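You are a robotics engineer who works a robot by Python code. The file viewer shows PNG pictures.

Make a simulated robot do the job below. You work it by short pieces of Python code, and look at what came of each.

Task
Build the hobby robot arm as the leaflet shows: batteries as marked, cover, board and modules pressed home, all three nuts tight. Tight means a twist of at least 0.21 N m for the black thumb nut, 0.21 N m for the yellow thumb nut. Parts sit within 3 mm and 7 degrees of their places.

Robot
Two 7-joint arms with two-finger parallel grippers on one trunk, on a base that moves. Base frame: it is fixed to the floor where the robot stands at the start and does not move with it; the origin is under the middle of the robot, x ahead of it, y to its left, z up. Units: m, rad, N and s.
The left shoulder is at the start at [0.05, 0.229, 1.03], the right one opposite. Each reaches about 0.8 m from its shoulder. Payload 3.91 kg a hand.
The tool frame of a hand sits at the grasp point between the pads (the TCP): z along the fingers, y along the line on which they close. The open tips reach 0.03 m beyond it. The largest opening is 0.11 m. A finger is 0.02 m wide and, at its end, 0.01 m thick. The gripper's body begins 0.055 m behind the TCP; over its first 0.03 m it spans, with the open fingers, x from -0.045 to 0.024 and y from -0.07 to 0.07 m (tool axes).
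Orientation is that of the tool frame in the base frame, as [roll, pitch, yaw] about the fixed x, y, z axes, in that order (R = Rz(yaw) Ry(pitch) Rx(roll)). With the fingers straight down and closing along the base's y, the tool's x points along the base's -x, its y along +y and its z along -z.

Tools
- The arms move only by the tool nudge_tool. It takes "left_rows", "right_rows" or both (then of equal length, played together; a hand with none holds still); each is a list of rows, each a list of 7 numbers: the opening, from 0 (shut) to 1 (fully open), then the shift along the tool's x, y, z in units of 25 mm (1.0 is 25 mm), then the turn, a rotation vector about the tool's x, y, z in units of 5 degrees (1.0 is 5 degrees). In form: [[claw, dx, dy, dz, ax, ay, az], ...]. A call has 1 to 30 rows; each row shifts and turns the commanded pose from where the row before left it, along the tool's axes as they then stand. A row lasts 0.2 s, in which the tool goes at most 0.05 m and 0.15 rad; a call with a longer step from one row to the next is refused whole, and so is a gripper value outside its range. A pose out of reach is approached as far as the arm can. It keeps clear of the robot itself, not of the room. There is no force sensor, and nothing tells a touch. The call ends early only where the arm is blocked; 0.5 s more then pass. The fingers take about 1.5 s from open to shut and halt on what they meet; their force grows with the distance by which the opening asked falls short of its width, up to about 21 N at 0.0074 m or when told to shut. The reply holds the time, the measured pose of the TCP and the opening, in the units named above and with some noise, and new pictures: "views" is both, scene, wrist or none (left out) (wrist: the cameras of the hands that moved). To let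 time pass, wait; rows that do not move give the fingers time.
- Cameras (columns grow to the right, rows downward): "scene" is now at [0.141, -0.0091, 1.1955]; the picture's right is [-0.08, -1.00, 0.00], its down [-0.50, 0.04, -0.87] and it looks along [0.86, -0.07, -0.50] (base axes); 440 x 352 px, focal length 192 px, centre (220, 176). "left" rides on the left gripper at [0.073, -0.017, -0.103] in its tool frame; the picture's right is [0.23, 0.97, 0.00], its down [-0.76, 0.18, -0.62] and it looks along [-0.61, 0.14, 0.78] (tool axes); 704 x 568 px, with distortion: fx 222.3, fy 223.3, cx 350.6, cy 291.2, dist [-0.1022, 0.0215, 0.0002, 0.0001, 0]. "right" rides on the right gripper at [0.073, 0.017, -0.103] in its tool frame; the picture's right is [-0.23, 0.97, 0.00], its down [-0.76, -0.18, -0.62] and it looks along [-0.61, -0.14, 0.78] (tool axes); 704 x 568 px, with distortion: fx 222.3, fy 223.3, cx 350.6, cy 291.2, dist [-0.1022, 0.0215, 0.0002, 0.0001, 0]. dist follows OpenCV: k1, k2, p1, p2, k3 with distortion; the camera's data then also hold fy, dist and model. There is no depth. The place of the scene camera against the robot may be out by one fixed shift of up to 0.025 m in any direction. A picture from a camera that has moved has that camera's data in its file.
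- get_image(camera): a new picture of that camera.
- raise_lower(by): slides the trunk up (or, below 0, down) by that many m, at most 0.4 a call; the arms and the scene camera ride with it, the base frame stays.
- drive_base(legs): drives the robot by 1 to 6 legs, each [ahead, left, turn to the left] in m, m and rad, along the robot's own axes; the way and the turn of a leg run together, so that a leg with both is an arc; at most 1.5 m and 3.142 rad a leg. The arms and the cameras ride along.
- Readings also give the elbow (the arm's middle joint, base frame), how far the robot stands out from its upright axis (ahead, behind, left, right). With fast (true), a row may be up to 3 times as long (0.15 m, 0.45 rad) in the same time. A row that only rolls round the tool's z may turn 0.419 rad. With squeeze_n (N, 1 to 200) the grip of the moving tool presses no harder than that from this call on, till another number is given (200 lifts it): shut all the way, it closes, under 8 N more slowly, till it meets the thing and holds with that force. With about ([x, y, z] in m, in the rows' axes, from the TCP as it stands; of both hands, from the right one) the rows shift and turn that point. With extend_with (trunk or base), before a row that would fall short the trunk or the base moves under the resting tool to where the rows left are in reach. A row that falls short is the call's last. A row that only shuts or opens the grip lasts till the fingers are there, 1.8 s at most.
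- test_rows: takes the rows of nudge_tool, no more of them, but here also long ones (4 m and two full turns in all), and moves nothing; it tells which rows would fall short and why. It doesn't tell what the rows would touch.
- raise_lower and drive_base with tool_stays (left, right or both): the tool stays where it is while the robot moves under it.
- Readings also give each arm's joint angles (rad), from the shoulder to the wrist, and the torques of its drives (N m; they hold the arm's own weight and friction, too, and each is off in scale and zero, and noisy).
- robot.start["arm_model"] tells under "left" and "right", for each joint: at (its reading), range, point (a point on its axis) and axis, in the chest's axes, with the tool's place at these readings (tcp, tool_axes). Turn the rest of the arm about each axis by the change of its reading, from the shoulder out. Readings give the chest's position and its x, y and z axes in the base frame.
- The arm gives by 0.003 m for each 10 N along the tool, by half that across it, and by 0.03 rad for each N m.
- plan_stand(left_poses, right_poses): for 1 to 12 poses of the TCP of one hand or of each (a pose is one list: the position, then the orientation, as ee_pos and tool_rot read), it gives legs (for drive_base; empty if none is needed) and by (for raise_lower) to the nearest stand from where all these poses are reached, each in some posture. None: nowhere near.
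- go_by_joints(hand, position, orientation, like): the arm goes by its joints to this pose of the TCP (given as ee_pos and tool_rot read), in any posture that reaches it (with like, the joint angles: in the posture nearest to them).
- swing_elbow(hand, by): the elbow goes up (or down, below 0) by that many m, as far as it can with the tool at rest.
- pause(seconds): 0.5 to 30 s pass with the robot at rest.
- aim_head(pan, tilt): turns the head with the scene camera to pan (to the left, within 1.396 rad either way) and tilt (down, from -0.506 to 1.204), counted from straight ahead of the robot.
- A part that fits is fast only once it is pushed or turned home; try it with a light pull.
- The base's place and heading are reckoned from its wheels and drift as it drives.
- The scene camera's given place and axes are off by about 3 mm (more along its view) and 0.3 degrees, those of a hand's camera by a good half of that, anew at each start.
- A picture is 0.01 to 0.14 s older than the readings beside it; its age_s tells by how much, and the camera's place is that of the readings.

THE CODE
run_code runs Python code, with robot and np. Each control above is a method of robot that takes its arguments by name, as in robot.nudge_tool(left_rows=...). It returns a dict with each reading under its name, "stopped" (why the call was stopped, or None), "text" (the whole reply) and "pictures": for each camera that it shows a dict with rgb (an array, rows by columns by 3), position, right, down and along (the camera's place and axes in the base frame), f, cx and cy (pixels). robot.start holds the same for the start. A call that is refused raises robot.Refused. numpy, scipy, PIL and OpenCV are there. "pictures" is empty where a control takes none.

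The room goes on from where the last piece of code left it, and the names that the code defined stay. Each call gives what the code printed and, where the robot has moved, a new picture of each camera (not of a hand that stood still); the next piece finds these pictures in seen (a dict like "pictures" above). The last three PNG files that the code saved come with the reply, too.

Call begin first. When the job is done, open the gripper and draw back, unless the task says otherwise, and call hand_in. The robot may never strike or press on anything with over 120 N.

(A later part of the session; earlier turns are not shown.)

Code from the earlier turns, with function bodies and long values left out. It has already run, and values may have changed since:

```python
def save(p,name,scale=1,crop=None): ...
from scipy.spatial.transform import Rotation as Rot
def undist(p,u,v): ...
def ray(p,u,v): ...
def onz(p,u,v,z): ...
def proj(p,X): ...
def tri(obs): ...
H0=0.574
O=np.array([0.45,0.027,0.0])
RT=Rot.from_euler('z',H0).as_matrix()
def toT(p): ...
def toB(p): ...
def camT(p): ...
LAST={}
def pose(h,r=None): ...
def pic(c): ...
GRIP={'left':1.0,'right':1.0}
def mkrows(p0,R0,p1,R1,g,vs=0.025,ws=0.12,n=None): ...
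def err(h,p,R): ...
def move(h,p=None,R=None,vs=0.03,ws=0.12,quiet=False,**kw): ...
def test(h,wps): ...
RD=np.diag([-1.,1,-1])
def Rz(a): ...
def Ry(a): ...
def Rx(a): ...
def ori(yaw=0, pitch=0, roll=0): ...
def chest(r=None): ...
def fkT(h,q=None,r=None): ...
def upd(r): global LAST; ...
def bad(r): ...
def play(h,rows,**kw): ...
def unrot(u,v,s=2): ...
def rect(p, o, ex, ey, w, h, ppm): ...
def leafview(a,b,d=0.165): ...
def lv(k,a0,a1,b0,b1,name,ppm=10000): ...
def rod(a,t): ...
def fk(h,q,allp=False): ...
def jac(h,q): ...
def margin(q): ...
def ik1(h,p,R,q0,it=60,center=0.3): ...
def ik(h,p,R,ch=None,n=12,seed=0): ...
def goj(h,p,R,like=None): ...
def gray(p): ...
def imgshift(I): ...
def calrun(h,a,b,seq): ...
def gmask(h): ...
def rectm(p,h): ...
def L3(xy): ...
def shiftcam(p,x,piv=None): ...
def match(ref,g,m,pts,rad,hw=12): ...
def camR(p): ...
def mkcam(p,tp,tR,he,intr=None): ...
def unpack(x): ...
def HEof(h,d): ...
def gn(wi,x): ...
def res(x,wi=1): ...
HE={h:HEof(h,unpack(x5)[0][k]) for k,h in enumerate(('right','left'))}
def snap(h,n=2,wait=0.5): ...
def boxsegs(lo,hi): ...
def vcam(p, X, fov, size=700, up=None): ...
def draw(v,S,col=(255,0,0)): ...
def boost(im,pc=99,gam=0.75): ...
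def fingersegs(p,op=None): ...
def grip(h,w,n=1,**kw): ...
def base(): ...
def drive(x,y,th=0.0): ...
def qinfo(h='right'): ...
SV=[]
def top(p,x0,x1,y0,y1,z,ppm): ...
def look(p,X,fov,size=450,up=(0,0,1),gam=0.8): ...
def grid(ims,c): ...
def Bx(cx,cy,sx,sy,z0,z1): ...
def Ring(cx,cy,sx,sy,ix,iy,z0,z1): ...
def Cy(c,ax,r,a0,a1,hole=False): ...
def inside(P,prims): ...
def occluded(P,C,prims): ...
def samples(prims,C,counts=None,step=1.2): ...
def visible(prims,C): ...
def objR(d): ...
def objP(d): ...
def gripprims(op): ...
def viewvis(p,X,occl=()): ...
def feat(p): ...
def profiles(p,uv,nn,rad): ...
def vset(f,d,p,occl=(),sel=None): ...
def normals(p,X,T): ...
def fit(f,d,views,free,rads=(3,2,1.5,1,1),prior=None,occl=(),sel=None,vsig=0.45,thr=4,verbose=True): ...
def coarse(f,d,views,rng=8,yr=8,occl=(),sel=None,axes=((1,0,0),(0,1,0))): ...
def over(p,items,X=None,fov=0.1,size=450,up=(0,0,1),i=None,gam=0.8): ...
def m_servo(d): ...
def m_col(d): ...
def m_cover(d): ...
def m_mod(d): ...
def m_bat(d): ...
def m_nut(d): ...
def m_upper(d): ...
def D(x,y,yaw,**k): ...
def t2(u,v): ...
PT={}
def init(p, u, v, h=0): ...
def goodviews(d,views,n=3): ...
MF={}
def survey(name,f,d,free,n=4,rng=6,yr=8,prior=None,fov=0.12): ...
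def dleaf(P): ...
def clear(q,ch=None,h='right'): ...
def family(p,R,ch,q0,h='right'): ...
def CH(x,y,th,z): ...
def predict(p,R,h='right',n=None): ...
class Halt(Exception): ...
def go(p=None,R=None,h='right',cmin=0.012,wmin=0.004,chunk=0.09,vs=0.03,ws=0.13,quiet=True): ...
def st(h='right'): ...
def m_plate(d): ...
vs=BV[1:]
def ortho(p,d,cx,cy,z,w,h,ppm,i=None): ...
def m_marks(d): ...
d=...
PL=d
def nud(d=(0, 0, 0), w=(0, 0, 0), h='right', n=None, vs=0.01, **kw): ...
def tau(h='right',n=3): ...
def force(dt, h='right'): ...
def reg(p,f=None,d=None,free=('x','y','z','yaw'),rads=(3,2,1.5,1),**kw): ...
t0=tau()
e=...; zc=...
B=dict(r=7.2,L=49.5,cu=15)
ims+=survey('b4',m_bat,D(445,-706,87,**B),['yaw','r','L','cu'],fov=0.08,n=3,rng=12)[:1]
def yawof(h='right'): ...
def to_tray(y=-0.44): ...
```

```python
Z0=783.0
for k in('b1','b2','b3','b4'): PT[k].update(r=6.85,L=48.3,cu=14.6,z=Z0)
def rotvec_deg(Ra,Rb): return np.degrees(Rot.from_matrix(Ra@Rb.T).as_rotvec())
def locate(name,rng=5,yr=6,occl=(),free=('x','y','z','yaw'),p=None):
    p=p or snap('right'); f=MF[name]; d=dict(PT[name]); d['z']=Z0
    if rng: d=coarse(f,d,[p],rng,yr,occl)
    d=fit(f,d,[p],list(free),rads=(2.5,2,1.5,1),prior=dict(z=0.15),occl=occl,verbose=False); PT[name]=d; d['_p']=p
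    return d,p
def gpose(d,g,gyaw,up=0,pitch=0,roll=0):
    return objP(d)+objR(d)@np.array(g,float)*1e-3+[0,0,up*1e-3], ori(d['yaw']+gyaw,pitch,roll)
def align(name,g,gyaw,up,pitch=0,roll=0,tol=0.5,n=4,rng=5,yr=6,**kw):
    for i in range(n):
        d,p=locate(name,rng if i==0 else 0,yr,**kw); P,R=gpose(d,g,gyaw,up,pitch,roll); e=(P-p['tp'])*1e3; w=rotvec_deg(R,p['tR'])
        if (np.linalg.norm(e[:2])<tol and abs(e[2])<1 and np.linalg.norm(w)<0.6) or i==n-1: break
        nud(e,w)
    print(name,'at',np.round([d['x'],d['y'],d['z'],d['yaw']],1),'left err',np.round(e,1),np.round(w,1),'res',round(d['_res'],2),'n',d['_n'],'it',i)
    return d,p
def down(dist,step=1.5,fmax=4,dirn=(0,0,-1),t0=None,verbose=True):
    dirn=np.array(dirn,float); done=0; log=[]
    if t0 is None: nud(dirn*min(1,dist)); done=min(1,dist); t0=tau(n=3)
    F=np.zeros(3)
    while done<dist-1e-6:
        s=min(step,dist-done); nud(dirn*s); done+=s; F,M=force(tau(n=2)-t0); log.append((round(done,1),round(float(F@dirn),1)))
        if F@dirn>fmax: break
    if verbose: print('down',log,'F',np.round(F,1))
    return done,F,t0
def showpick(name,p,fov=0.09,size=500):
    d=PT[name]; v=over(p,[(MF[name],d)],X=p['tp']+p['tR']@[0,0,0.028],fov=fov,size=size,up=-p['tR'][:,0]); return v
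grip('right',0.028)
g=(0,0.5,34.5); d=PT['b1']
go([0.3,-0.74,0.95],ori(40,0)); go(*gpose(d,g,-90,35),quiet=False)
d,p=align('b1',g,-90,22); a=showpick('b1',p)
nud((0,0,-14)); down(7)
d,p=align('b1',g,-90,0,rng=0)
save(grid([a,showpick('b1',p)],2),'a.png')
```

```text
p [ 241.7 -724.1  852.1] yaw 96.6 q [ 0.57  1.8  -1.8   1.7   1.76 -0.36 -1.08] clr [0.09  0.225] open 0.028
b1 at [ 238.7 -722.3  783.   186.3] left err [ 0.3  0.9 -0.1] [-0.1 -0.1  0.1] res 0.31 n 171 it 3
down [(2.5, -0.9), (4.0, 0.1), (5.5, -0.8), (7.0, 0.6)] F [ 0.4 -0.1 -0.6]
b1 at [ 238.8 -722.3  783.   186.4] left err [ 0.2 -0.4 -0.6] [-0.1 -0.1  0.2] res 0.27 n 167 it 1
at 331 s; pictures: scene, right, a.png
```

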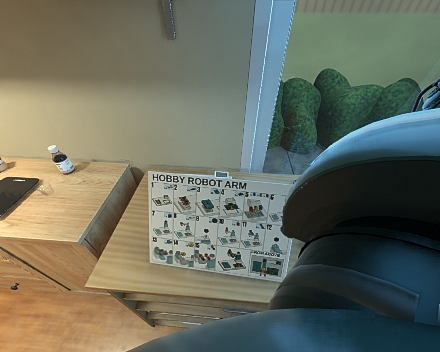

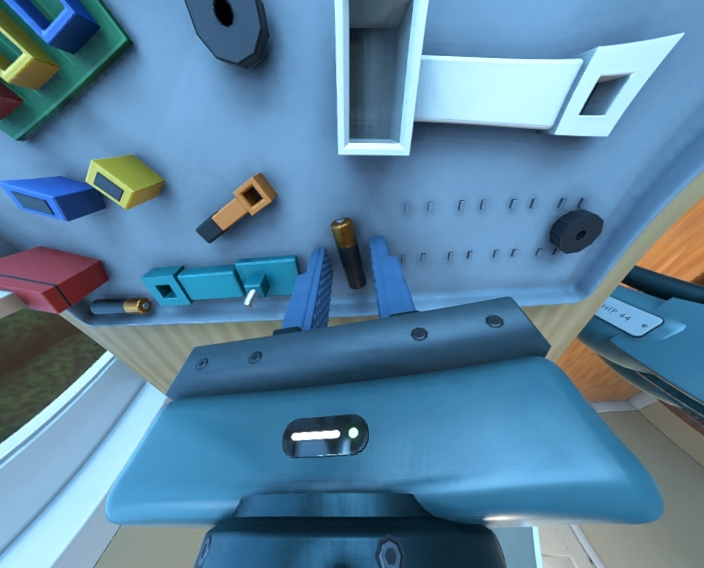

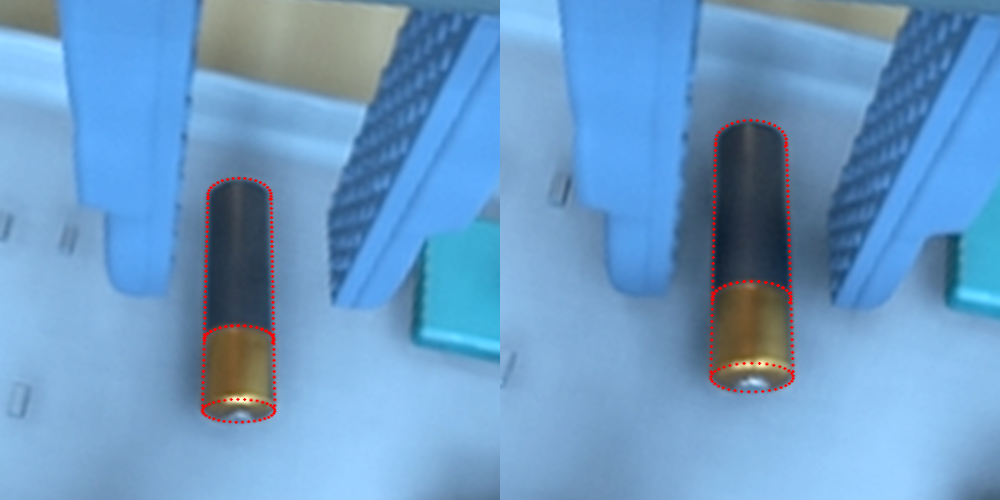

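```python
done,F,t0=down(9,step=1,fmax=3.5)
zs=[]
d,p=locate('b1',0); print('tip z by reading',p['tp'][2]*1e3-30, 'obj',d['x'],d['y'])
e=fit(m_bat,d,[p],['x','y','z','yaw'],prior=dict(z=5))
nud((0,0,6)); d,p=locate('b1',0); print('tip z by reading',p['tp'][2]*1e3-30,'obj',d['x'],d['y'])
```

```text
down [(2, -0.5), (3, -0.1), (4, 2.5), (5, 8.2)] F [ 2.1 -0.7 -8.2]
tip z by reading 783.3983540991987 obj 238.37908459260436 -722.9215392121348
x=238.54(0.10) y=-721.02(0.41) z=779.33(0.74) yaw=186.46(0.30) n 167 res 0.17
tip z by reading 786.8353097640853 obj 238.76721804414225 -723.3407458555355
at 338 s; pictures: scene
```

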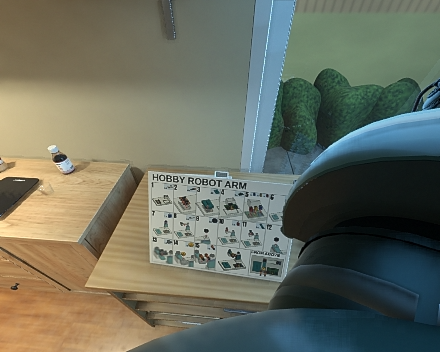

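```python
Z0=783.3
d['z']=Z0; e=fit(m_bat,d,[p],['x','y','yaw','r','L','cu'],rads=(1.5,1,1))
for k in('b1','b2','b3','b4'): PT[k].update(r=e['r'],L=e['L'],cu=e['cu'])
def handview(p):
    q=mkcam(p,np.zeros(3),RD,HE['right']); q['tp']=np.zeros(3); q['tR']=RD; return q
def tohand(d,p):
    e=dict(d); M=RD@p['tR'].T; e['x'],e['y'],e['z']=M@(objP(d)-p['tp'])*1e3
    e['yaw'],e['ry'],e['rx']=Rot.from_matrix(M@objR(d)).as_euler('ZYX',degrees=True); e.pop('_off',None); return e
def toworld(e,tp,tR):
    d=dict(e); M=tR@RD.T; d['x'],d['y'],d['z']=(tp+M@objP(e))*1e3
    d['yaw'],d['ry'],d['rx']=Rot.from_matrix(M@objR(e)).as_euler('ZYX',degrees=True); return d
HELD={}
def inhand(p=None,free=('x','y','yaw'),prior=None,rads=(2,1.5,1,1),verbose=True):
    p=p or snap('right'); pr=dict(x=3,y=1,z=.5,yaw=2,rx=1,ry=1); pr.update(prior or {})
    HELD['d']=fit(MF[HELD['n']],HELD['d'],[handview(p)],list(free),rads=rads,prior=pr,verbose=verbose); return p
def showheld(p,fov=0.09,size=500,X=None):
    q=handview(p); return over(q,[(MF[HELD['n']],HELD['d'])],X=np.array([0,0,-0.03]) if X is None else X,fov=fov,size=size,up=(1,0,0))
def grab(name,lift=25,w=0.0):
    d,p=locate(name,0); op=grip('right',w); upd(robot.pause(seconds=0.5))
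    d,p=locate(name,0); HELD['n']=name; HELD['d']=tohand(d,p); print('opening',LAST['right_opening'],'in hand',{k:round(float(HELD['d'][k]),2) for k in('x','y','z','yaw','rx','ry')})
    nud((0,0,lift),vs=0.005); return inhand()
nud((0,0,0.8))
p=grab('b1'); print(LAST['right_opening'])
save(showheld(p),'a.png')
```

```text
x=238.74(0.08) y=-723.85(0.19) yaw=186.64(0.32) r=6.61(0.07) L=47.17(0.38) cu=14.46(0.28) n 161 res 0.19
opening 0.0129 in hand {'x': -1.13, 'y': -0.01, 'z': -34.42, 'yaw': 90.61, 'rx': -0.26, 'ry': 0.14}
x=-1.11(0.13) y=-0.09(0.12) yaw=90.26(0.39) n 91 res 0.17
0.0129
at 342 s; pictures: scene, right, a.png
```

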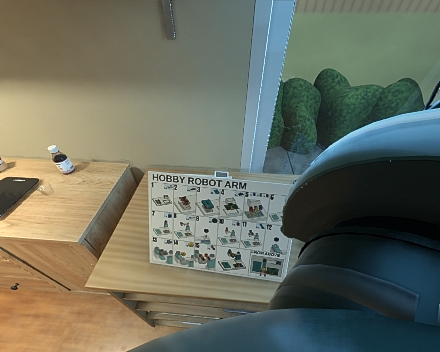

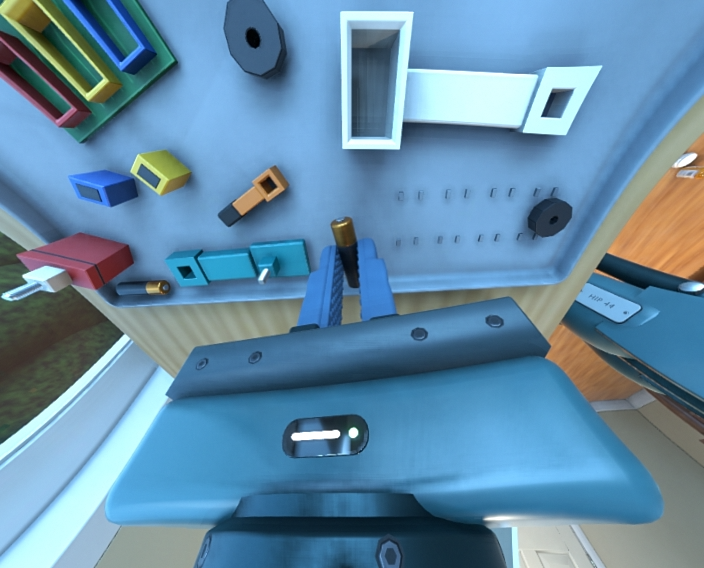

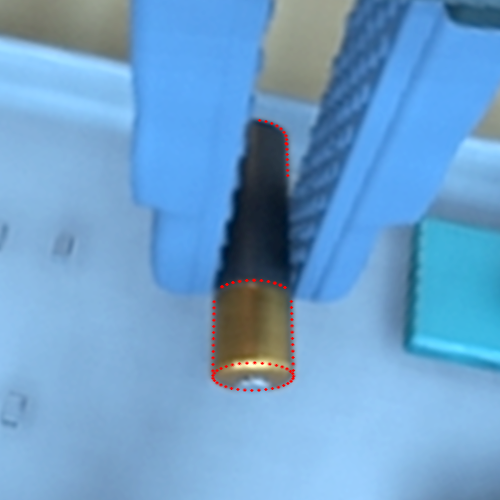

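```python
PL['z']=803.3
PL0=dict(PL); PL0.update(sx=45,sy=-84.8,fx=-42.9,fy=-55.3)
_pp=m_plate(PL0)
def rotprims(pr,k):
    out=[]; R=np.round(Rz(90*k))
    for b in pr:
        if b[0]=='b': a,c=R@b[1],R@b[2]; out.append(('b',np.minimum(a,c),np.maximum(a,c)))
        else:
            v=R[:,b[2]]; ax=int(np.argmax(np.abs(v))); s=v[ax]; a0,a1=sorted((s*b[4],s*b[5])); out.append(('c',R@b[1],ax,b[3],a0,a1,b[6]))
    return out
def shiftprims(pr,t):
    t=np.array(t,float); return [('b',b[1]+t,b[2]+t) if b[0]=='b' else ('c',b[1]+t)+b[2:] for b in pr]
ASM={'plate':_pp}
def m_asm(d): return [b for v in ASM.values() for b in v]
PA={k:PL[k] for k in('x','y','z','yaw')}
def regasm(p=None,rng=0,sel=None,rads=(2,1.5,1),free=('x','y','z','yaw')):
    global PA
    p=p or snap('right'); occ=[(MF[HELD['n']],toworld(HELD['d'],p['tp'],p['tR']))] if HELD else []
    d=dict(PA)
    if rng: d=coarse(m_asm,d,[p],rng,0,occ); rads=(4,3,2,1.5,1)
    else:
        d=coarse(m_asm,d,[p],2.1,0,occ)
    PA=fit(m_asm,d,[p],list(free),rads=rads,occl=occ,sel=sel,verbose=False); return p
def target(t,up=0):
    # t: (x,y,z,yaw) of the part in the plate frame -> tool pose
    Ro=objR(PA)@Rz(t[3]); Po=objP(PA)+objR(PA)@np.array(t[:3],float)*1e-3+[0,0,up*1e-3]
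    e=HELD['d']; M=Ro@objR(e).T; return Po-M@objP(e),M@RD
def relpose(p):
    d=toworld(HELD['d'],p['tp'],p['tR']); R=objR(PA).T@objR(d)
    return np.r_[objR(PA).T@(objP(d)-objP(PA))*1e3,Rot.from_matrix(R).as_euler('ZYX',degrees=True)]
def servo(t,up,tol=0.35,n=5,rng=0,sel=None,ztol=1.0,gain=1.0,wtol=0.5):
    for i in range(n):
        p=regasm(rng=rng if i==0 else 0,sel=sel); P,R=target(t,up); w=rotvec_deg(R,p['tR'])
        rp=relpose(p); e=objR(PA)@(np.array(t[:3])+[0,0,up]-rp[:3])
        if (np.abs(e[:2]).max()<tol and abs(e[2])<ztol and np.linalg.norm(w)<wtol) or i==n-1: break
        if np.linalg.norm(w)<wtol: nud(e*gain)
        else: nud((P-p['tp'])*1e3,w)
    print('rel',np.round(rp,2),'err',np.round(e,2),'it',i,'res',round(PA['_res'],2),'n',PA['_n'])
    return p
def showplace(p,t=None,fov=0.1,size=600,X=None):
    it=[(m_asm,PA)]+([(MF[HELD['n']],toworld(HELD['d'],p['tp'],p['tR']))] if HELD else [])
    if X is None: X=objP(PA)+objR(PA)@np.array(t[:3],float)*1e-3+[0,0,.008]
    return over(p,it,X=X,fov=fov,size=size,up=-p['tR'][:,0])
def to_plate(yaw=None,y=-0.19):
    p,R=pose('right'); go([p[0],p[1],max(p[2],0.93)],R)
    R=R if yaw is None else ori(yaw)
    go([0.39,-0.68,1.0],R); go([0.39,-0.61,1.03],R); drive(-0.275,y,base()[2])
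to_plate(90)
SLOT=[(-18+(k-1.5)*23,78+(0.4 if k%2==0 else -0.4),0,180 if k%2==0 else 0) for k in range(4)]
t=SLOT[0]
go([0.39,-0.25,0.96]); regasm(rng=10); print({k:round(PA[k],2) for k in('x','y','z','yaw')})
go(*target(t,40),quiet=False); inhand()
p=servo(t,18); save(showplace(p,t),'a.png')
```

```text
base [-0.2758 -0.1962  0.8612] chest z 1.2811
{'x': 404.61, 'y': -281.14, 'z': 802.53, 'yaw': -0.56}
p [ 353.2 -201.5  874.5] yaw 88.7 q [ 0.62  1.22 -1.03  1.44  1.32 -1.18 -0.5 ] clr [0.045 0.117] open 0.0129
x=-1.19(0.14) y=-0.12(0.13) yaw=90.18(0.40) n 90 res 0.28
rel [-52.52  78.57  17.77 179.54  -0.07   0.01] err [ 0.02 -0.17  0.23] it 1 res 0.2 n 983
at 356 s; pictures: scene, right, left, a.png
```

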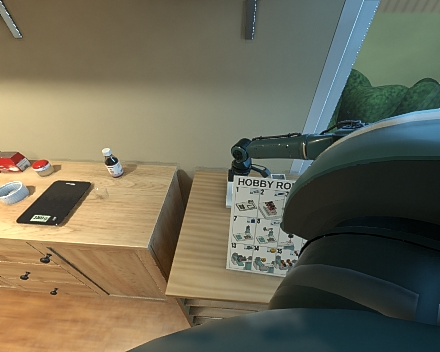

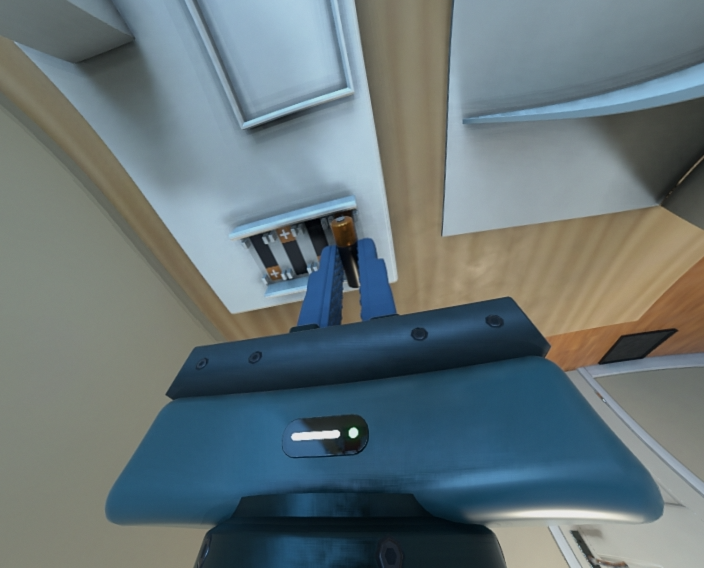

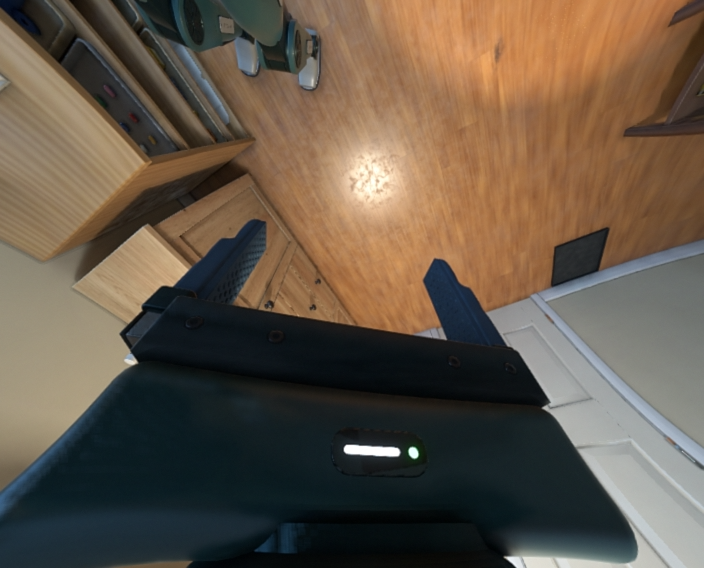

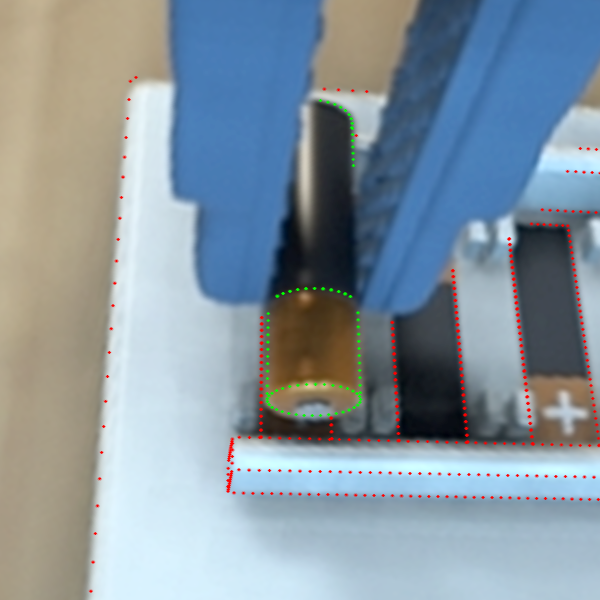

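```python
T0={}
def insert(t,fmax=5,step=1.5,zstop=-2,nmax=30,fix=True,sel=None,newbase=True,tol=0.3):
    if newbase: nud((0,0,-1)); T0['t']=tau(n=3)
    lat=np.zeros(3); log=[]
    for i in range(nmax):
        nud(lat+[0,0,-step]); p=regasm(sel=sel); rp=relpose(p); F,M=force(tau(n=2)-T0['t'])
        e=np.array(t[:3])-rp[:3]; log.append(f'z{-e[2]:.1f}({-e[0]:.1f},{-e[1]:.1f})F{-F[2]:.1f}')
        lat=np.zeros(3)
        if fix and -F[2]<2 and np.abs(F[:2]).max()<2.5 and np.abs(e[:2]).max()>tol: lat=objR(PA)@np.r_[np.clip(e[:2]*0.7,-.7,.7),0]
        if -F[2]>fmax or -e[2]<zstop or np.abs(F[:2]).max()>max(8,fmax): break
    print(' '.join(log)); print('F',np.round(F,1),'M',np.round(M,2),'rel',np.round(rp,2),'open',LAST['right_opening'])
    return p
p=insert(t,fmax=6); inhand(p,free=('x','y','z','yaw'),prior=dict(z=2)); save(showplace(p,t),'a.png')
```

```text
z16.6(0.1,0.2)F-0.1 z14.1(-0.8,0.4)F0.0 z13.6(0.0,-0.9)F-0.1 z12.0(0.3,0.5)F0.2 z11.4(0.1,0.1)F-0.0 z9.4(0.0,0.1)F-0.5 z8.4(0.1,0.1)F-0.2 z5.8(0.1,0.4)F-0.6 z4.9(-0.7,-0.1)F-0.0 z3.5(-0.5,0.0)F0.0 z3.4(-0.8,-0.9)F-0.1 z1.8(-0.1,-0.5)F1.0 z1.9(-0.1,-0.5)F2.3 z1.8(-0.0,-0.5)F5.9 z1.5(0.1,-0.3)F8.6
F [ 3.7  4.6 -8.6] M [-0.05 -0.13 -0.08] rel [ -52.39   78.06    1.45 -179.9    -0.23    0.09] open 0.0129
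x=-0.77(0.53) y=0.14(0.22) z=-34.92(1.09) yaw=90.37(0.39) n 85 res 0.26
at 379 s; pictures: scene, right, a.png
```

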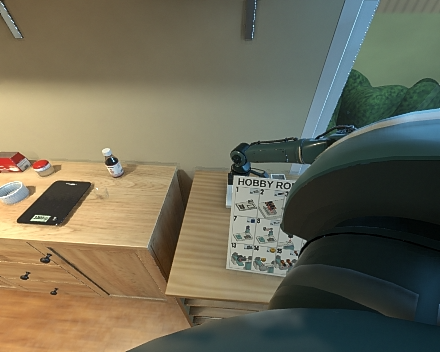

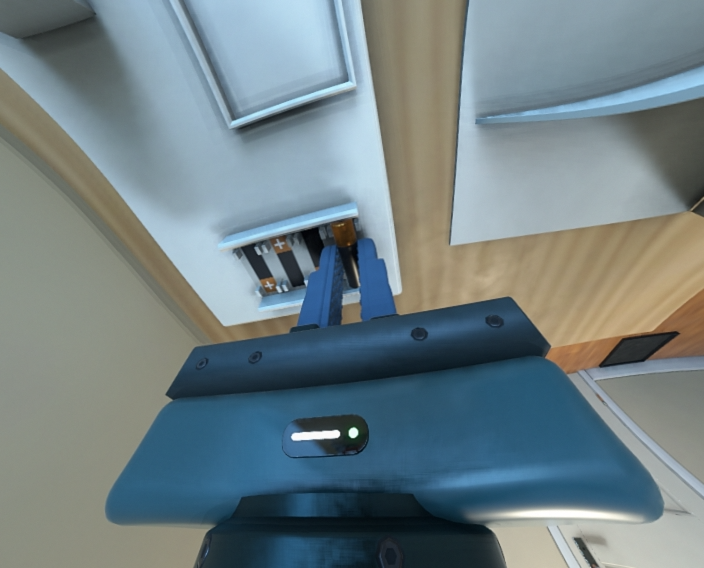

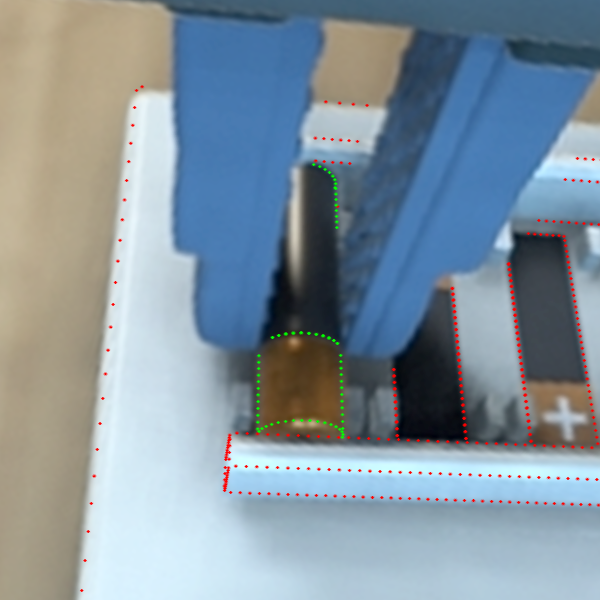

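```python
p=insert(t,fmax=18,newbase=False,fix=False,nmax=6)
def lift(n,step=1.5,fmax=4,sel=None):
    log=[]
    for i in range(n):
        nud((0,0,step)); p=regasm(sel=sel); rp=relpose(p); F,M=force(tau(n=2)-T0['t']); log.append(f'z{rp[2]:.1f} F{-F[2]:.1f}')
        if F[2]>fmax: break
    print(' '.join(log)); return p
p=lift(14,fmax=4)
```

```text
z1.1(-0.2,0.0)F12.6 z1.2(-0.2,-0.0)F14.4 z1.1(-0.2,-0.0)F16.3 z0.5(-0.2,0.1)F19.0
F [  4.6   5.8 -19. ] M [ 0.03 -0.08 -0.08] rel [ -52.72   78.53    0.45 -179.77   -0.06    0.25] open 0.0129
z0.4 F16.3 z0.4 F12.2 z0.4 F10.1 z0.4 F6.4 z0.4 F4.1 z0.5 F0.4 z1.6 F0.3 z3.3 F0.2 z5.1 F-0.5 z5.8 F-0.3 z7.1 F-0.9 z8.5 F-1.1 z10.1 F-1.3 z11.7 F-1.1
at 405 s; pictures: scene, right
```

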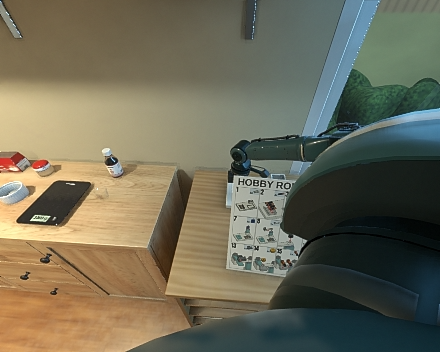

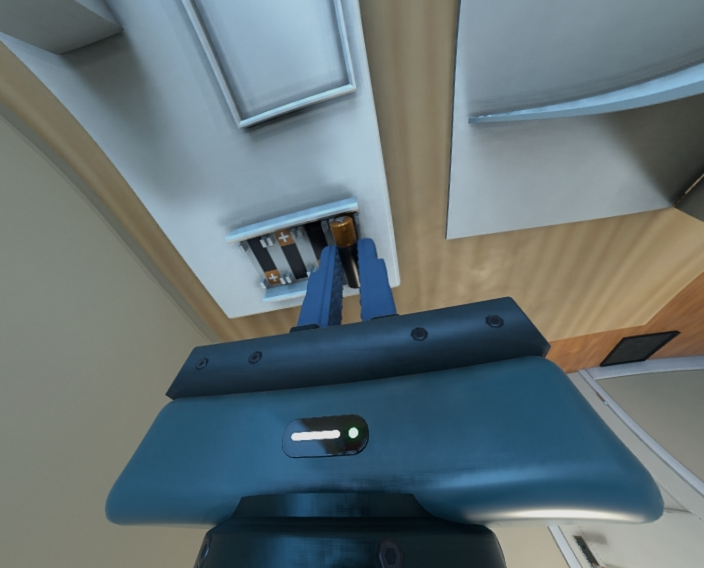

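```python
inhand(free=('x','y','z','yaw','rx'),prior=dict(z=2))
p=insert(t,fmax=3.5)
def release(dw=0.004,up=30):
    w=LAST['right_opening']; nud((0,0,1.0)); grip('right',w+dw); upd(robot.pause(seconds=0.5)); 
    name=HELD['n']; HELD.clear(); nud((0,0,up),vs=0.005); return name
release()
def check(name,t,p=None,free=('x','y','z','yaw'),prior=None,fov=0.1):
    p=regasm(p); d=dict(PT[name]); d['x'],d['y'],d['z']=(objP(PA)+objR(PA)@np.array(t[:3],float)*1e-3)*1e3; d['yaw']=PA['yaw']+t[3]; d['rx']=d['ry']=0; d.pop('_off',None)
    d=fit(MF[name],d,[p],list(free),rads=(3,2,1.5,1),occl=[(m_asm,PA)],prior=prior,verbose=False)
    print(name,'sits at',np.round(objR(PA).T@(objP(d)-objP(PA))*1e3,2),'yaw',round(d['yaw']-PA['yaw'],2),'tilt',round(d['rx'],2),round(d['ry'],2),'wanted',t,'res',round(d['_res'],2))
    return over(p,[(m_asm,PA),(MF[name],d)],X=objP(d)+[0,0,0.01],fov=fov,size=600,up=-p['tR'][:,0])
def addasm(name,t): ASM[name]=shiftprims(rotprims(MF[name](PT[name]),round(t[3]/90)),t[:3])
nud((0,40,15),vs=0.02)
save(check('b1',t),'a.png')
```

```text
x=-1.20(0.56) y=0.14(0.20) z=-34.19(0.98) yaw=89.96(0.40) rx=-0.00(0.75) n 93 res 0.22
z10.9(0.6,-0.3)F0.3 z9.3(0.1,-0.3)F0.3 z8.0(-0.4,-0.3)F0.1 z7.0(-0.3,-0.3)F0.2 z5.3(-0.1,-0.3)F0.5 z3.9(0.1,-0.3)F0.2 z1.8(0.3,0.6)F1.9 z0.0(0.2,0.6)F1.4 z0.0(0.3,0.6)F5.8
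F [-0.2 -2.3 -5.8] M [ 0.03 -0.13  0.  ] rel [-52.25  79.     0.01 179.41  -0.14   0.41] open 0.0129
b1 sits at [-52.35  78.27   3.32] yaw 179.86 tilt 0 0 wanted (-52.5, 78.4, 0, 180) res 0.2
at 426 s; pictures: scene, right, a.png
```

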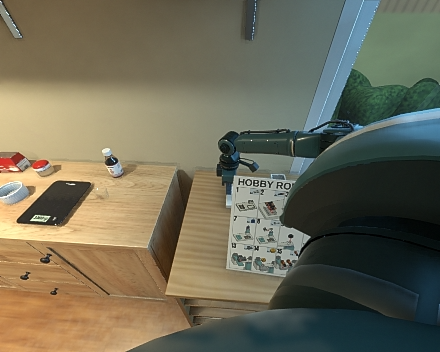

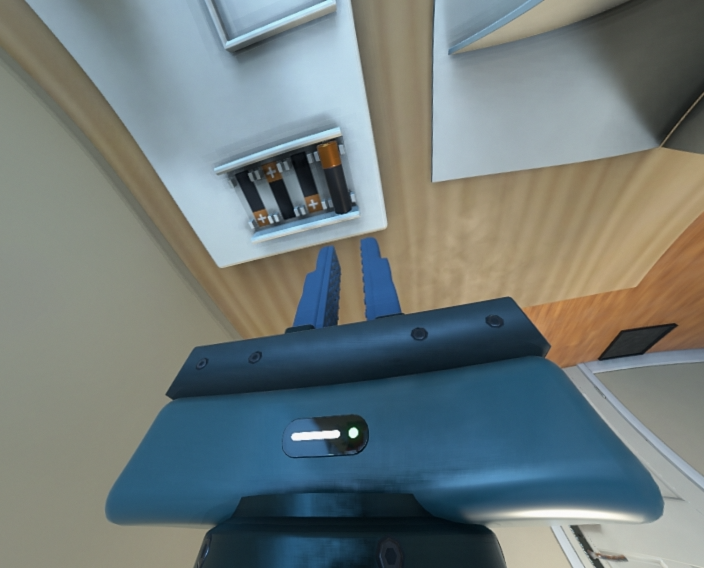

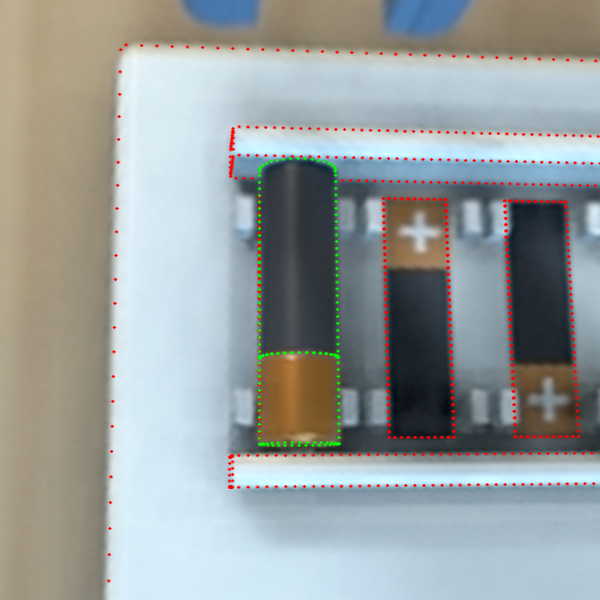

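```python
def mview(name,t,views,free=('x','y','z','yaw'),prior=None,rads=(2,1.5,1,1)):
    # views are registered to the plate first, then the part is fitted in the plate frame
    qs=[]
    for p in views:
        regasm(p); q=dict(p); R=objR(PA).T; o=objP(PA)
        q['position']=R@(p['position']-o); q['tp']=R@(p['tp']-o); q['tR']=R@p['tR']
        for k in('right','down','along'): q[k]=R@p[k]
        qs.append(q)
    d=dict(PT[name]); d.update(x=t[0],y=t[1],z=t[2],yaw=t[3],rx=0,ry=0); zero=dict(x=0,y=0,z=0,yaw=0)
    d=fit(MF[name],d,qs,list(free),rads=rads,prior=prior,occl=[(m_asm,zero)],vsig=0.1)
    return d,[over(q,[(m_asm,zero),(MF[name],d)],X=objP(d)+[0,0,0.01],fov=0.1,size=450,up=(0,0,1)) for q in qs]
v1=snap('right')
go([0.40,-0.2,0.88],ori(0)); v2=snap('right')
go([0.385,-0.2,0.87],ori(-90)); v3=snap('right')
d,ims=mview('b1',t,[v1,v2,v3],('x','y','z','yaw','rx','r','L','cu'))
save(grid(ims,3),'a.png')
```

```text
x=-52.09(0.08) y=78.94(0.16) z=0.04(0.36) yaw=179.68(0.29) rx=-0.48(0.81) r=6.68(0.06) L=48.42(0.19) cu=15.04(0.16) n 364 res 0.14
at 434 s; pictures: scene, right, a.png
```

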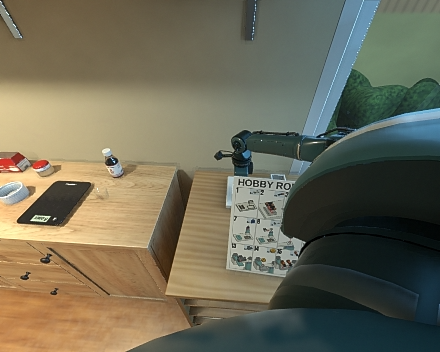

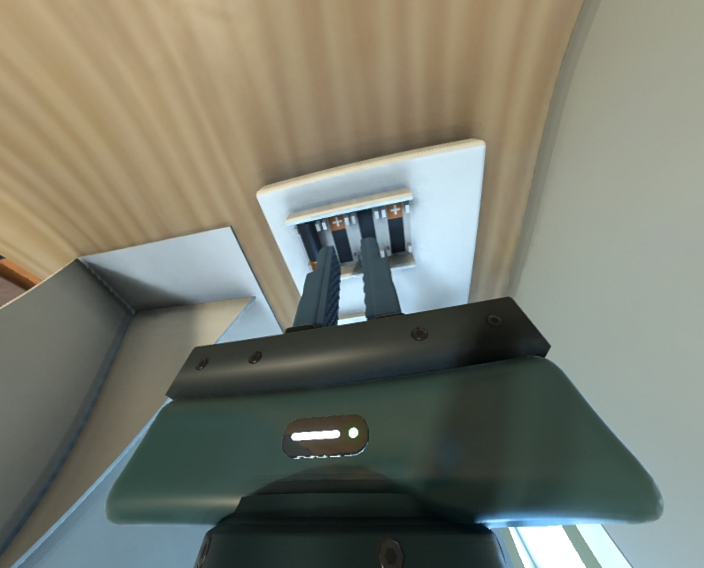

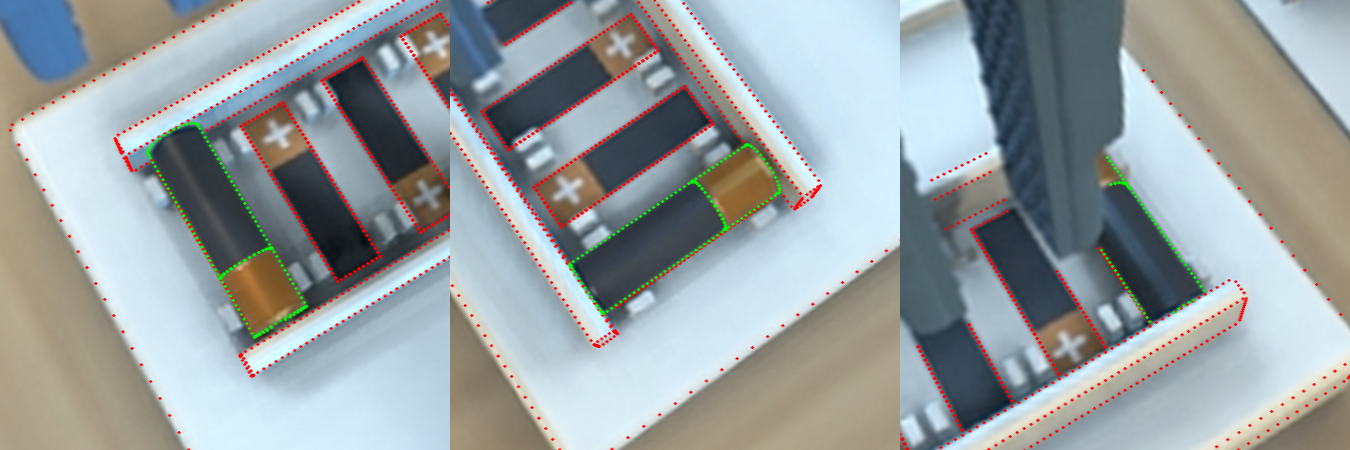

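```python
for k in('b1','b2','b3','b4'): PT[k].update(r=6.7,L=48.2,cu=14.9)
SLOT=[(-18+(k-1.5)*23+0.15,78+(0.75 if k%2==0 else -0.75),0,180 if k%2==0 else 0) for k in range(4)]
addasm('b1',SLOT[0])
def wrap(a): return (a+180)%360-180
def goyaw(p,yaw,pitch=0,roll=0,**kw):
    y0=yawof(); 
    if abs(yaw-y0)>150:
        p0=pose('right')[0]; go((p0+np.array(p))/2,ori((y0+yaw)/2,pitch/2),**kw)
    return go(p,ori(yaw,pitch,roll),**kw)
def approach(name,g,gyaw,w,hover=40,pitch=0,roll=0,zs=0.95):
    d=PT[name]; d['z']=Z0; grip('right',w); P,R=gpose(d,g,gyaw,hover,pitch,roll); y=wrap(d['yaw']+gyaw)
    p0=pose('right')[0]
    if p0[1]>-0.68: goyaw([0.39,-0.72,1.0],(y+yawof())/2)
    goyaw([P[0],P[1],max(zs,P[2])],y,pitch,roll); go(P,R); st()
    d,p=align(name,g,gyaw,hover,pitch,roll,tol=1.5,n=1,rng=7,yr=6)
    return showpick(name,p,fov=0.12,size=450)
def descend(name,g,gyaw,above,pitch=0,roll=0,tol=0.6,fmax=3,**kw):
    d,p=align(name,g,gyaw,above,pitch,roll,tol=tol,rng=0,**kw)
    done,F,t0=down(above-1,step=3,fmax=fmax)
    if -F[2]>fmax: raise Halt('contact on the way down')
    d,p=align(name,g,gyaw,0,pitch,roll,tol=tol,rng=0,n=3,**kw); return showpick(name,p,size=450)
go([0.39,-0.25,0.95],ori(-20)); to_tray()
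g=(0,0.75,35.0)
a=approach('b2',g,90,0.026); b=descend('b2',g,90,14)
p=grab('b2'); save(grid([a,b,showheld(p,size=450)],3),'a.png')
```

```text
base [-0.2808 -0.4454  0.8547] chest z 1.2792
p [ 198.9 -877.4  859.2] yaw -20.1 q [ 1.09  1.98 -2.4   1.47  2.35 -0.41  0.07] clr [0.209 0.276] open 0.0259
b2 at [ 192.1 -878.2  783.3 -110.6] left err [-5.2 -1.2 -0.7] [-0.1  0.2 -0.5] res 0.25 n 161 it 0
b2 at [ 191.  -878.1  783.3 -110.2] left err [0.1 0.5 0.7] [-0.1  0.1  0.4] res 0.25 n 159 it 2
!! right hand out of reach, approached as far as the arm can: row 1 (row 1: joint 3, 5 at its end (1 is at the shoulder); short by 0.004 m and 0.0 rad)
!! right hand out of reach, approached as far as the arm can: row 1 (row 1: joint 3, 5 at its end (1 is at the shoulder); short by 0.004 m and 0.0 rad)
down [(4, -4.0), (7, -2.5), (10, -4.9), (13, -4.5)] F [-1.9  1.   4.5]
!! right hand out of reach, approached as far as the arm can: row 1 (row 1: joint 3, 5 at its end (1 is at the shoulder); short by 0.007 m and 0.0 rad)
!! right hand out of reach, approached as far as the arm can: row 1 (row 1: joint 3, 5 at its end (1 is at the shoulder); short by 0.008 m and 0.0 rad)
b2 at [ 191.4 -877.8  783.3 -110.3] left err [ 0.3 -1.4 -7.9] [0.4 0.1 0.3] res 0.26 n 158 it 2
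opening 0.0 in hand {'x': 0.85, 'y': -1.37, 'z': -43.7, 'yaw': -92.46, 'rx': -0.16, 'ry': 0.32}
x=0.14(0.66) y=-1.92(0.46) yaw=-91.57(1.48) n 33 res 0.22
at 464 s; pictures: scene, right, left, a.png
```

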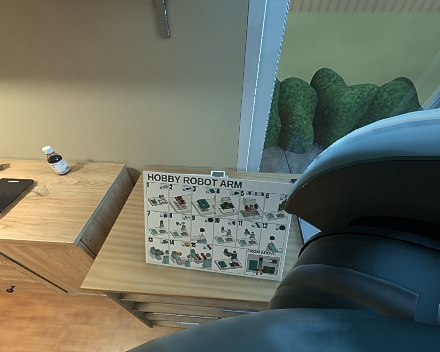

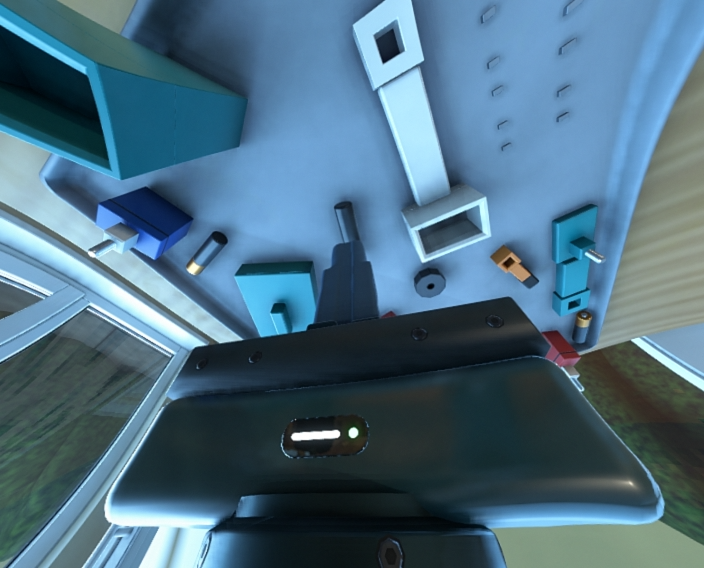

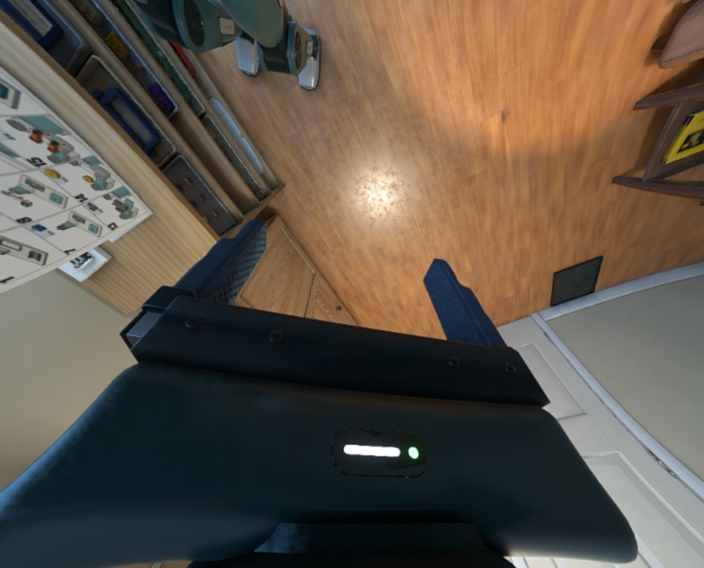

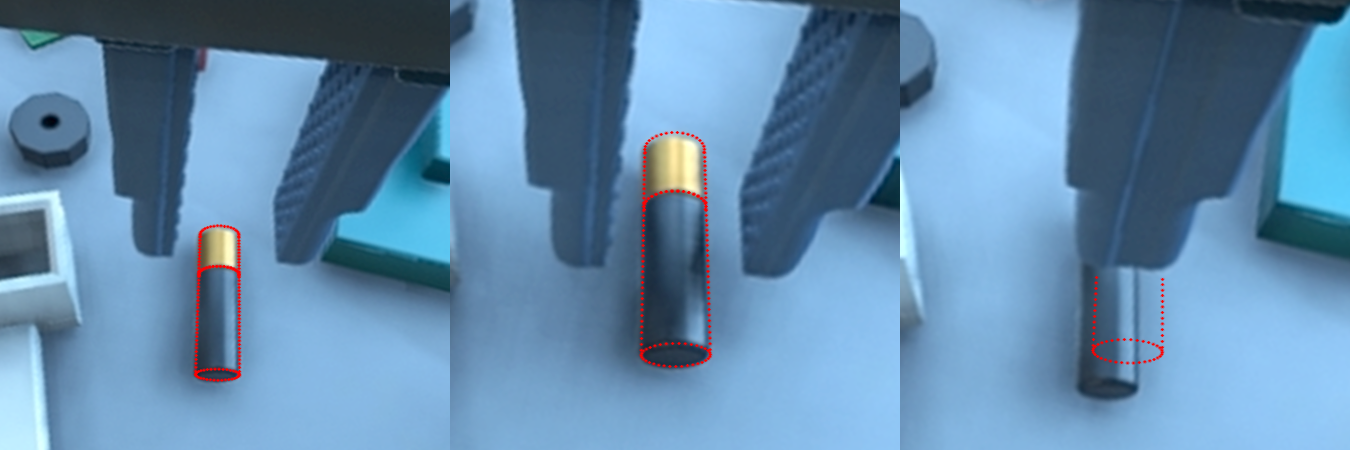

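```python
HELD.clear()
_nud=nud
def nud(*a,**k):
    r=_nud(*a,**k)
    if bad(r): raise Halt('nudge fell short')
    return r
def trunk(z):
    c,C=chest(); by=z-c[2]
    if abs(by)<0.008: return
    cl=clear(np.array(LAST['right_joint angles']),(c+[0,0,by],C))
    if cl[0]<0.02 or pose('right')[0][2]+by<0.92: raise Halt(f'trunk: {cl}')
    upd(robot.raise_lower(by=float(by)))
def reanchor():
    global O,RT,H0
    pB=toB(objP(PA)); H0=H0+np.radians(PA['yaw']+0.5); RT=Rot.from_euler('z',H0).as_matrix(); O=pB-RT@[0.4055,-0.280,pB[2]]; O[2]=0
    PA.update(x=405.5,y=-280.0,yaw=-0.5)
def to_tray(y=-0.44,zc=1.15,th=0.8):
    p,R=pose('right')
    if p[2]<0.95: go([p[0],p[1],0.96],R)
    go([0.39,-0.38,1.05],R); drive(-0.275,y,th); go([0.36,-0.74,1.12],ori(0.5*yawof())); trunk(zc); st()
def to_plate(yaw=None,y=-0.19,th=0.87):
    p,R=pose('right'); go([p[0],p[1],max(p[2],0.95)],R)
    yaw=yawof() if yaw is None else yaw
    goyaw([0.37,-0.73,1.0],(yaw+yawof())/2); trunk(1.28); goyaw([0.39,-0.62,1.05],yaw); drive(-0.275,y,th)
    go([0.39,-0.28,1.0]); regasm(rng=10); print('plate',{k:round(PA[k],2) for k in('x','y','z','yaw','_res')}); reanchor()
go([0.2,-0.87,0.95]); go([0.25,-0.85,1.1]); trunk(1.15); st()
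a=approach('b2',g,90,0.026); b=descend('b2',g,90,14)
p=grab('b2'); save(grid([a,b,showheld(p,size=450)],3),'a.png')
```

```text
p [ 251.3 -851.7  970.7] yaw -20.5 q [ 0.5   2.42 -1.57  1.67  2.46 -0.86  0.12] clr [0.181 0.221] open 0.0
p [ 192.9 -878.3  859. ] yaw -23.3 q [ 0.67  2.28 -1.94  1.71  2.4  -0.57  0.09] clr [0.207 0.278] open 0.0259
b2 at [ 191.7 -876.7  783.3 -111.3] left err [-0.   0.5 -0.9] [-0.2  0.2  2. ] res 0.23 n 159 it 0
b2 at [ 192.2 -876.1  783.3 -110.9] left err [-0.4  0.4  0.2] [-0.1 -0.1  0.1] res 0.22 n 158 it 1
down [(4, 0.1), (7, -0.6), (10, -0.9), (13, -0.3)] F [-0.4  0.3  0.3]
b2 at [ 192.8 -877.   783.3 -111.1] left err [ 0.   0.3 -0.7] [-0.1 -0.  -0. ] res 0.28 n 164 it 1
opening 0.0126 in hand {'x': -0.2, 'y': 0.44, 'z': -35.62, 'yaw': -89.43, 'rx': 0.08, 'ry': -0.12}
x=-0.69(0.18) y=-0.07(0.13) yaw=-88.44(0.38) n 86 res 0.41
at 486 s; pictures: scene, right, left, a.png
```

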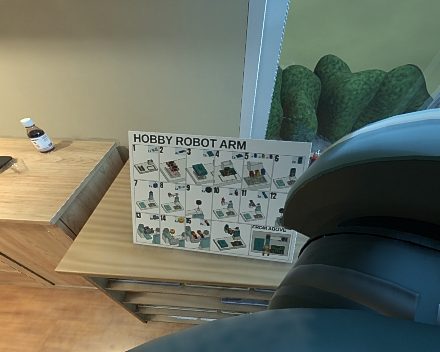

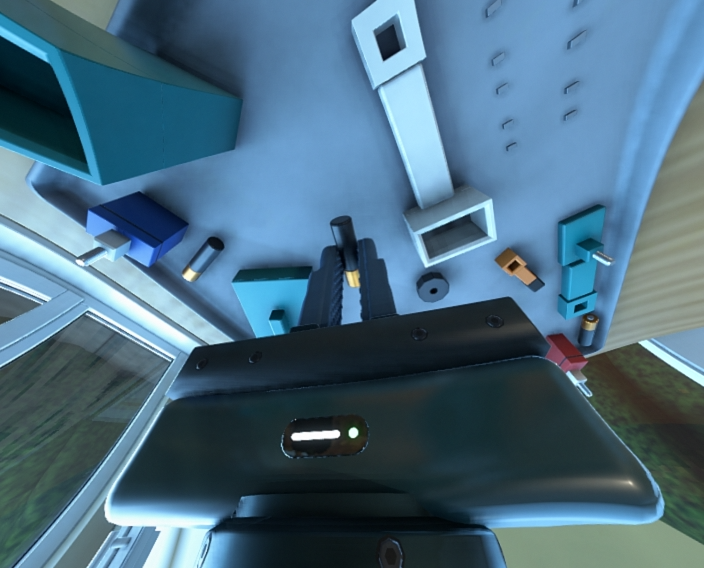

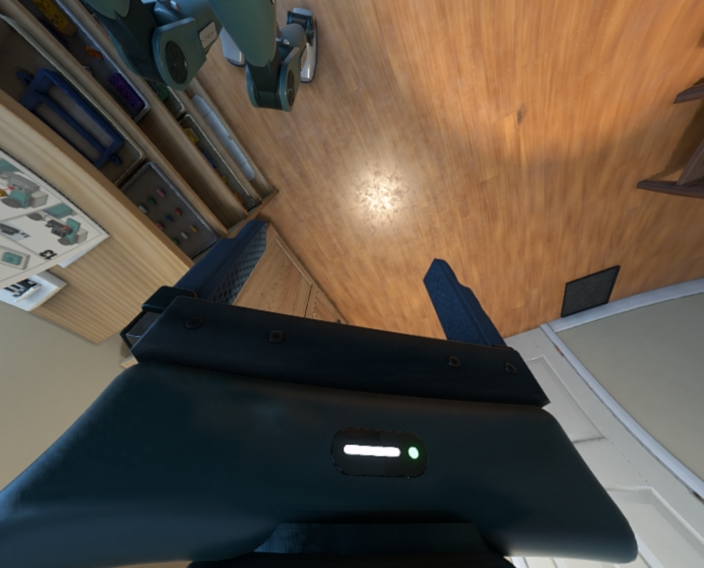

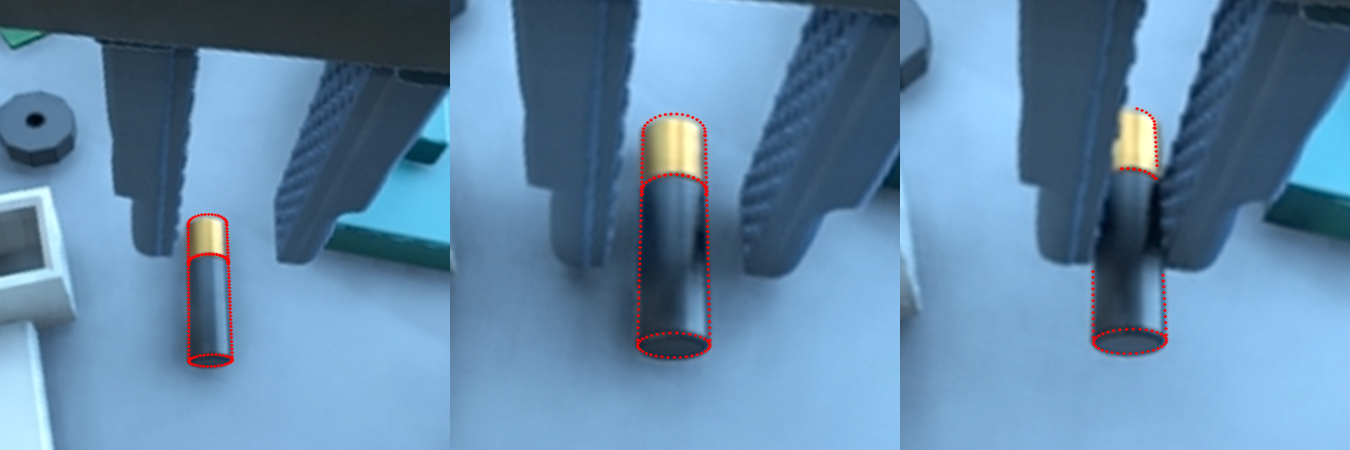

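```python
def square(y0=True):
    d=HELD['d']; d['yaw']=90*round(d['yaw']/90); d['rx']=d['ry']=0
    if y0: d['y']=0.0
def gotarget(t,up,zs=0.95):
    P,R=target(t,up); go([P[0],P[1],max(zs,P[2])],R); go(P,R); st()
square(); t=SLOT[2]
to_plate(-90); gotarget(t,40); inhand(free=('x','y'),prior=dict(y=.2))
p=servo(t,17); a=showplace(p,t,size=450)
p=insert(t,fmax=4); b=showplace(p,t,size=450)
save(grid([a,b],2),'a.png')
```

```text
base [-0.2737 -0.1933  0.8674] chest z 1.2799
plate {'x': 401.84, 'y': -285.33, 'z': 803.58, 'yaw': -0.73, '_res': 0.21}
Traceback (most recent call last):
  File "code53", line 8, in <module>
    to_plate(-90); gotarget(t,40); inhand(free=('x','y'),prior=dict(y=.2))
                   ~~~~~~~~^^^^^^
  File "code53", line 6, in gotarget
    P,R=target(t,up); go([P[0],P[1],max(zs,P[2])],R); go(P,R); st()
                                                      ~~^^^^^
  File "code36", line 12, in go
    if cl[0]<cmin or cl[1]<wmin or em>0.004: raise Halt(f'predicted clear {cl} margin {mg:.2f} ikerr {em:.4f} q {np.round(q,2)}')
                                             ^^^^^^^^^^^^^^^^^^^^^^^^^^^^^^^^^^^^^^^^^^^^^^^^^^^^^^^^^^^^^^^^^^^^^^^^^^^^^^^^^^^^
Halt: predicted clear [0.0924 0.0413] margin 0.00 ikerr 0.0904 q [-1.15  2.27  0.14  1.28  2.47 -0.58  2.21]
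at 499 s; pictures: scene, right, left
```

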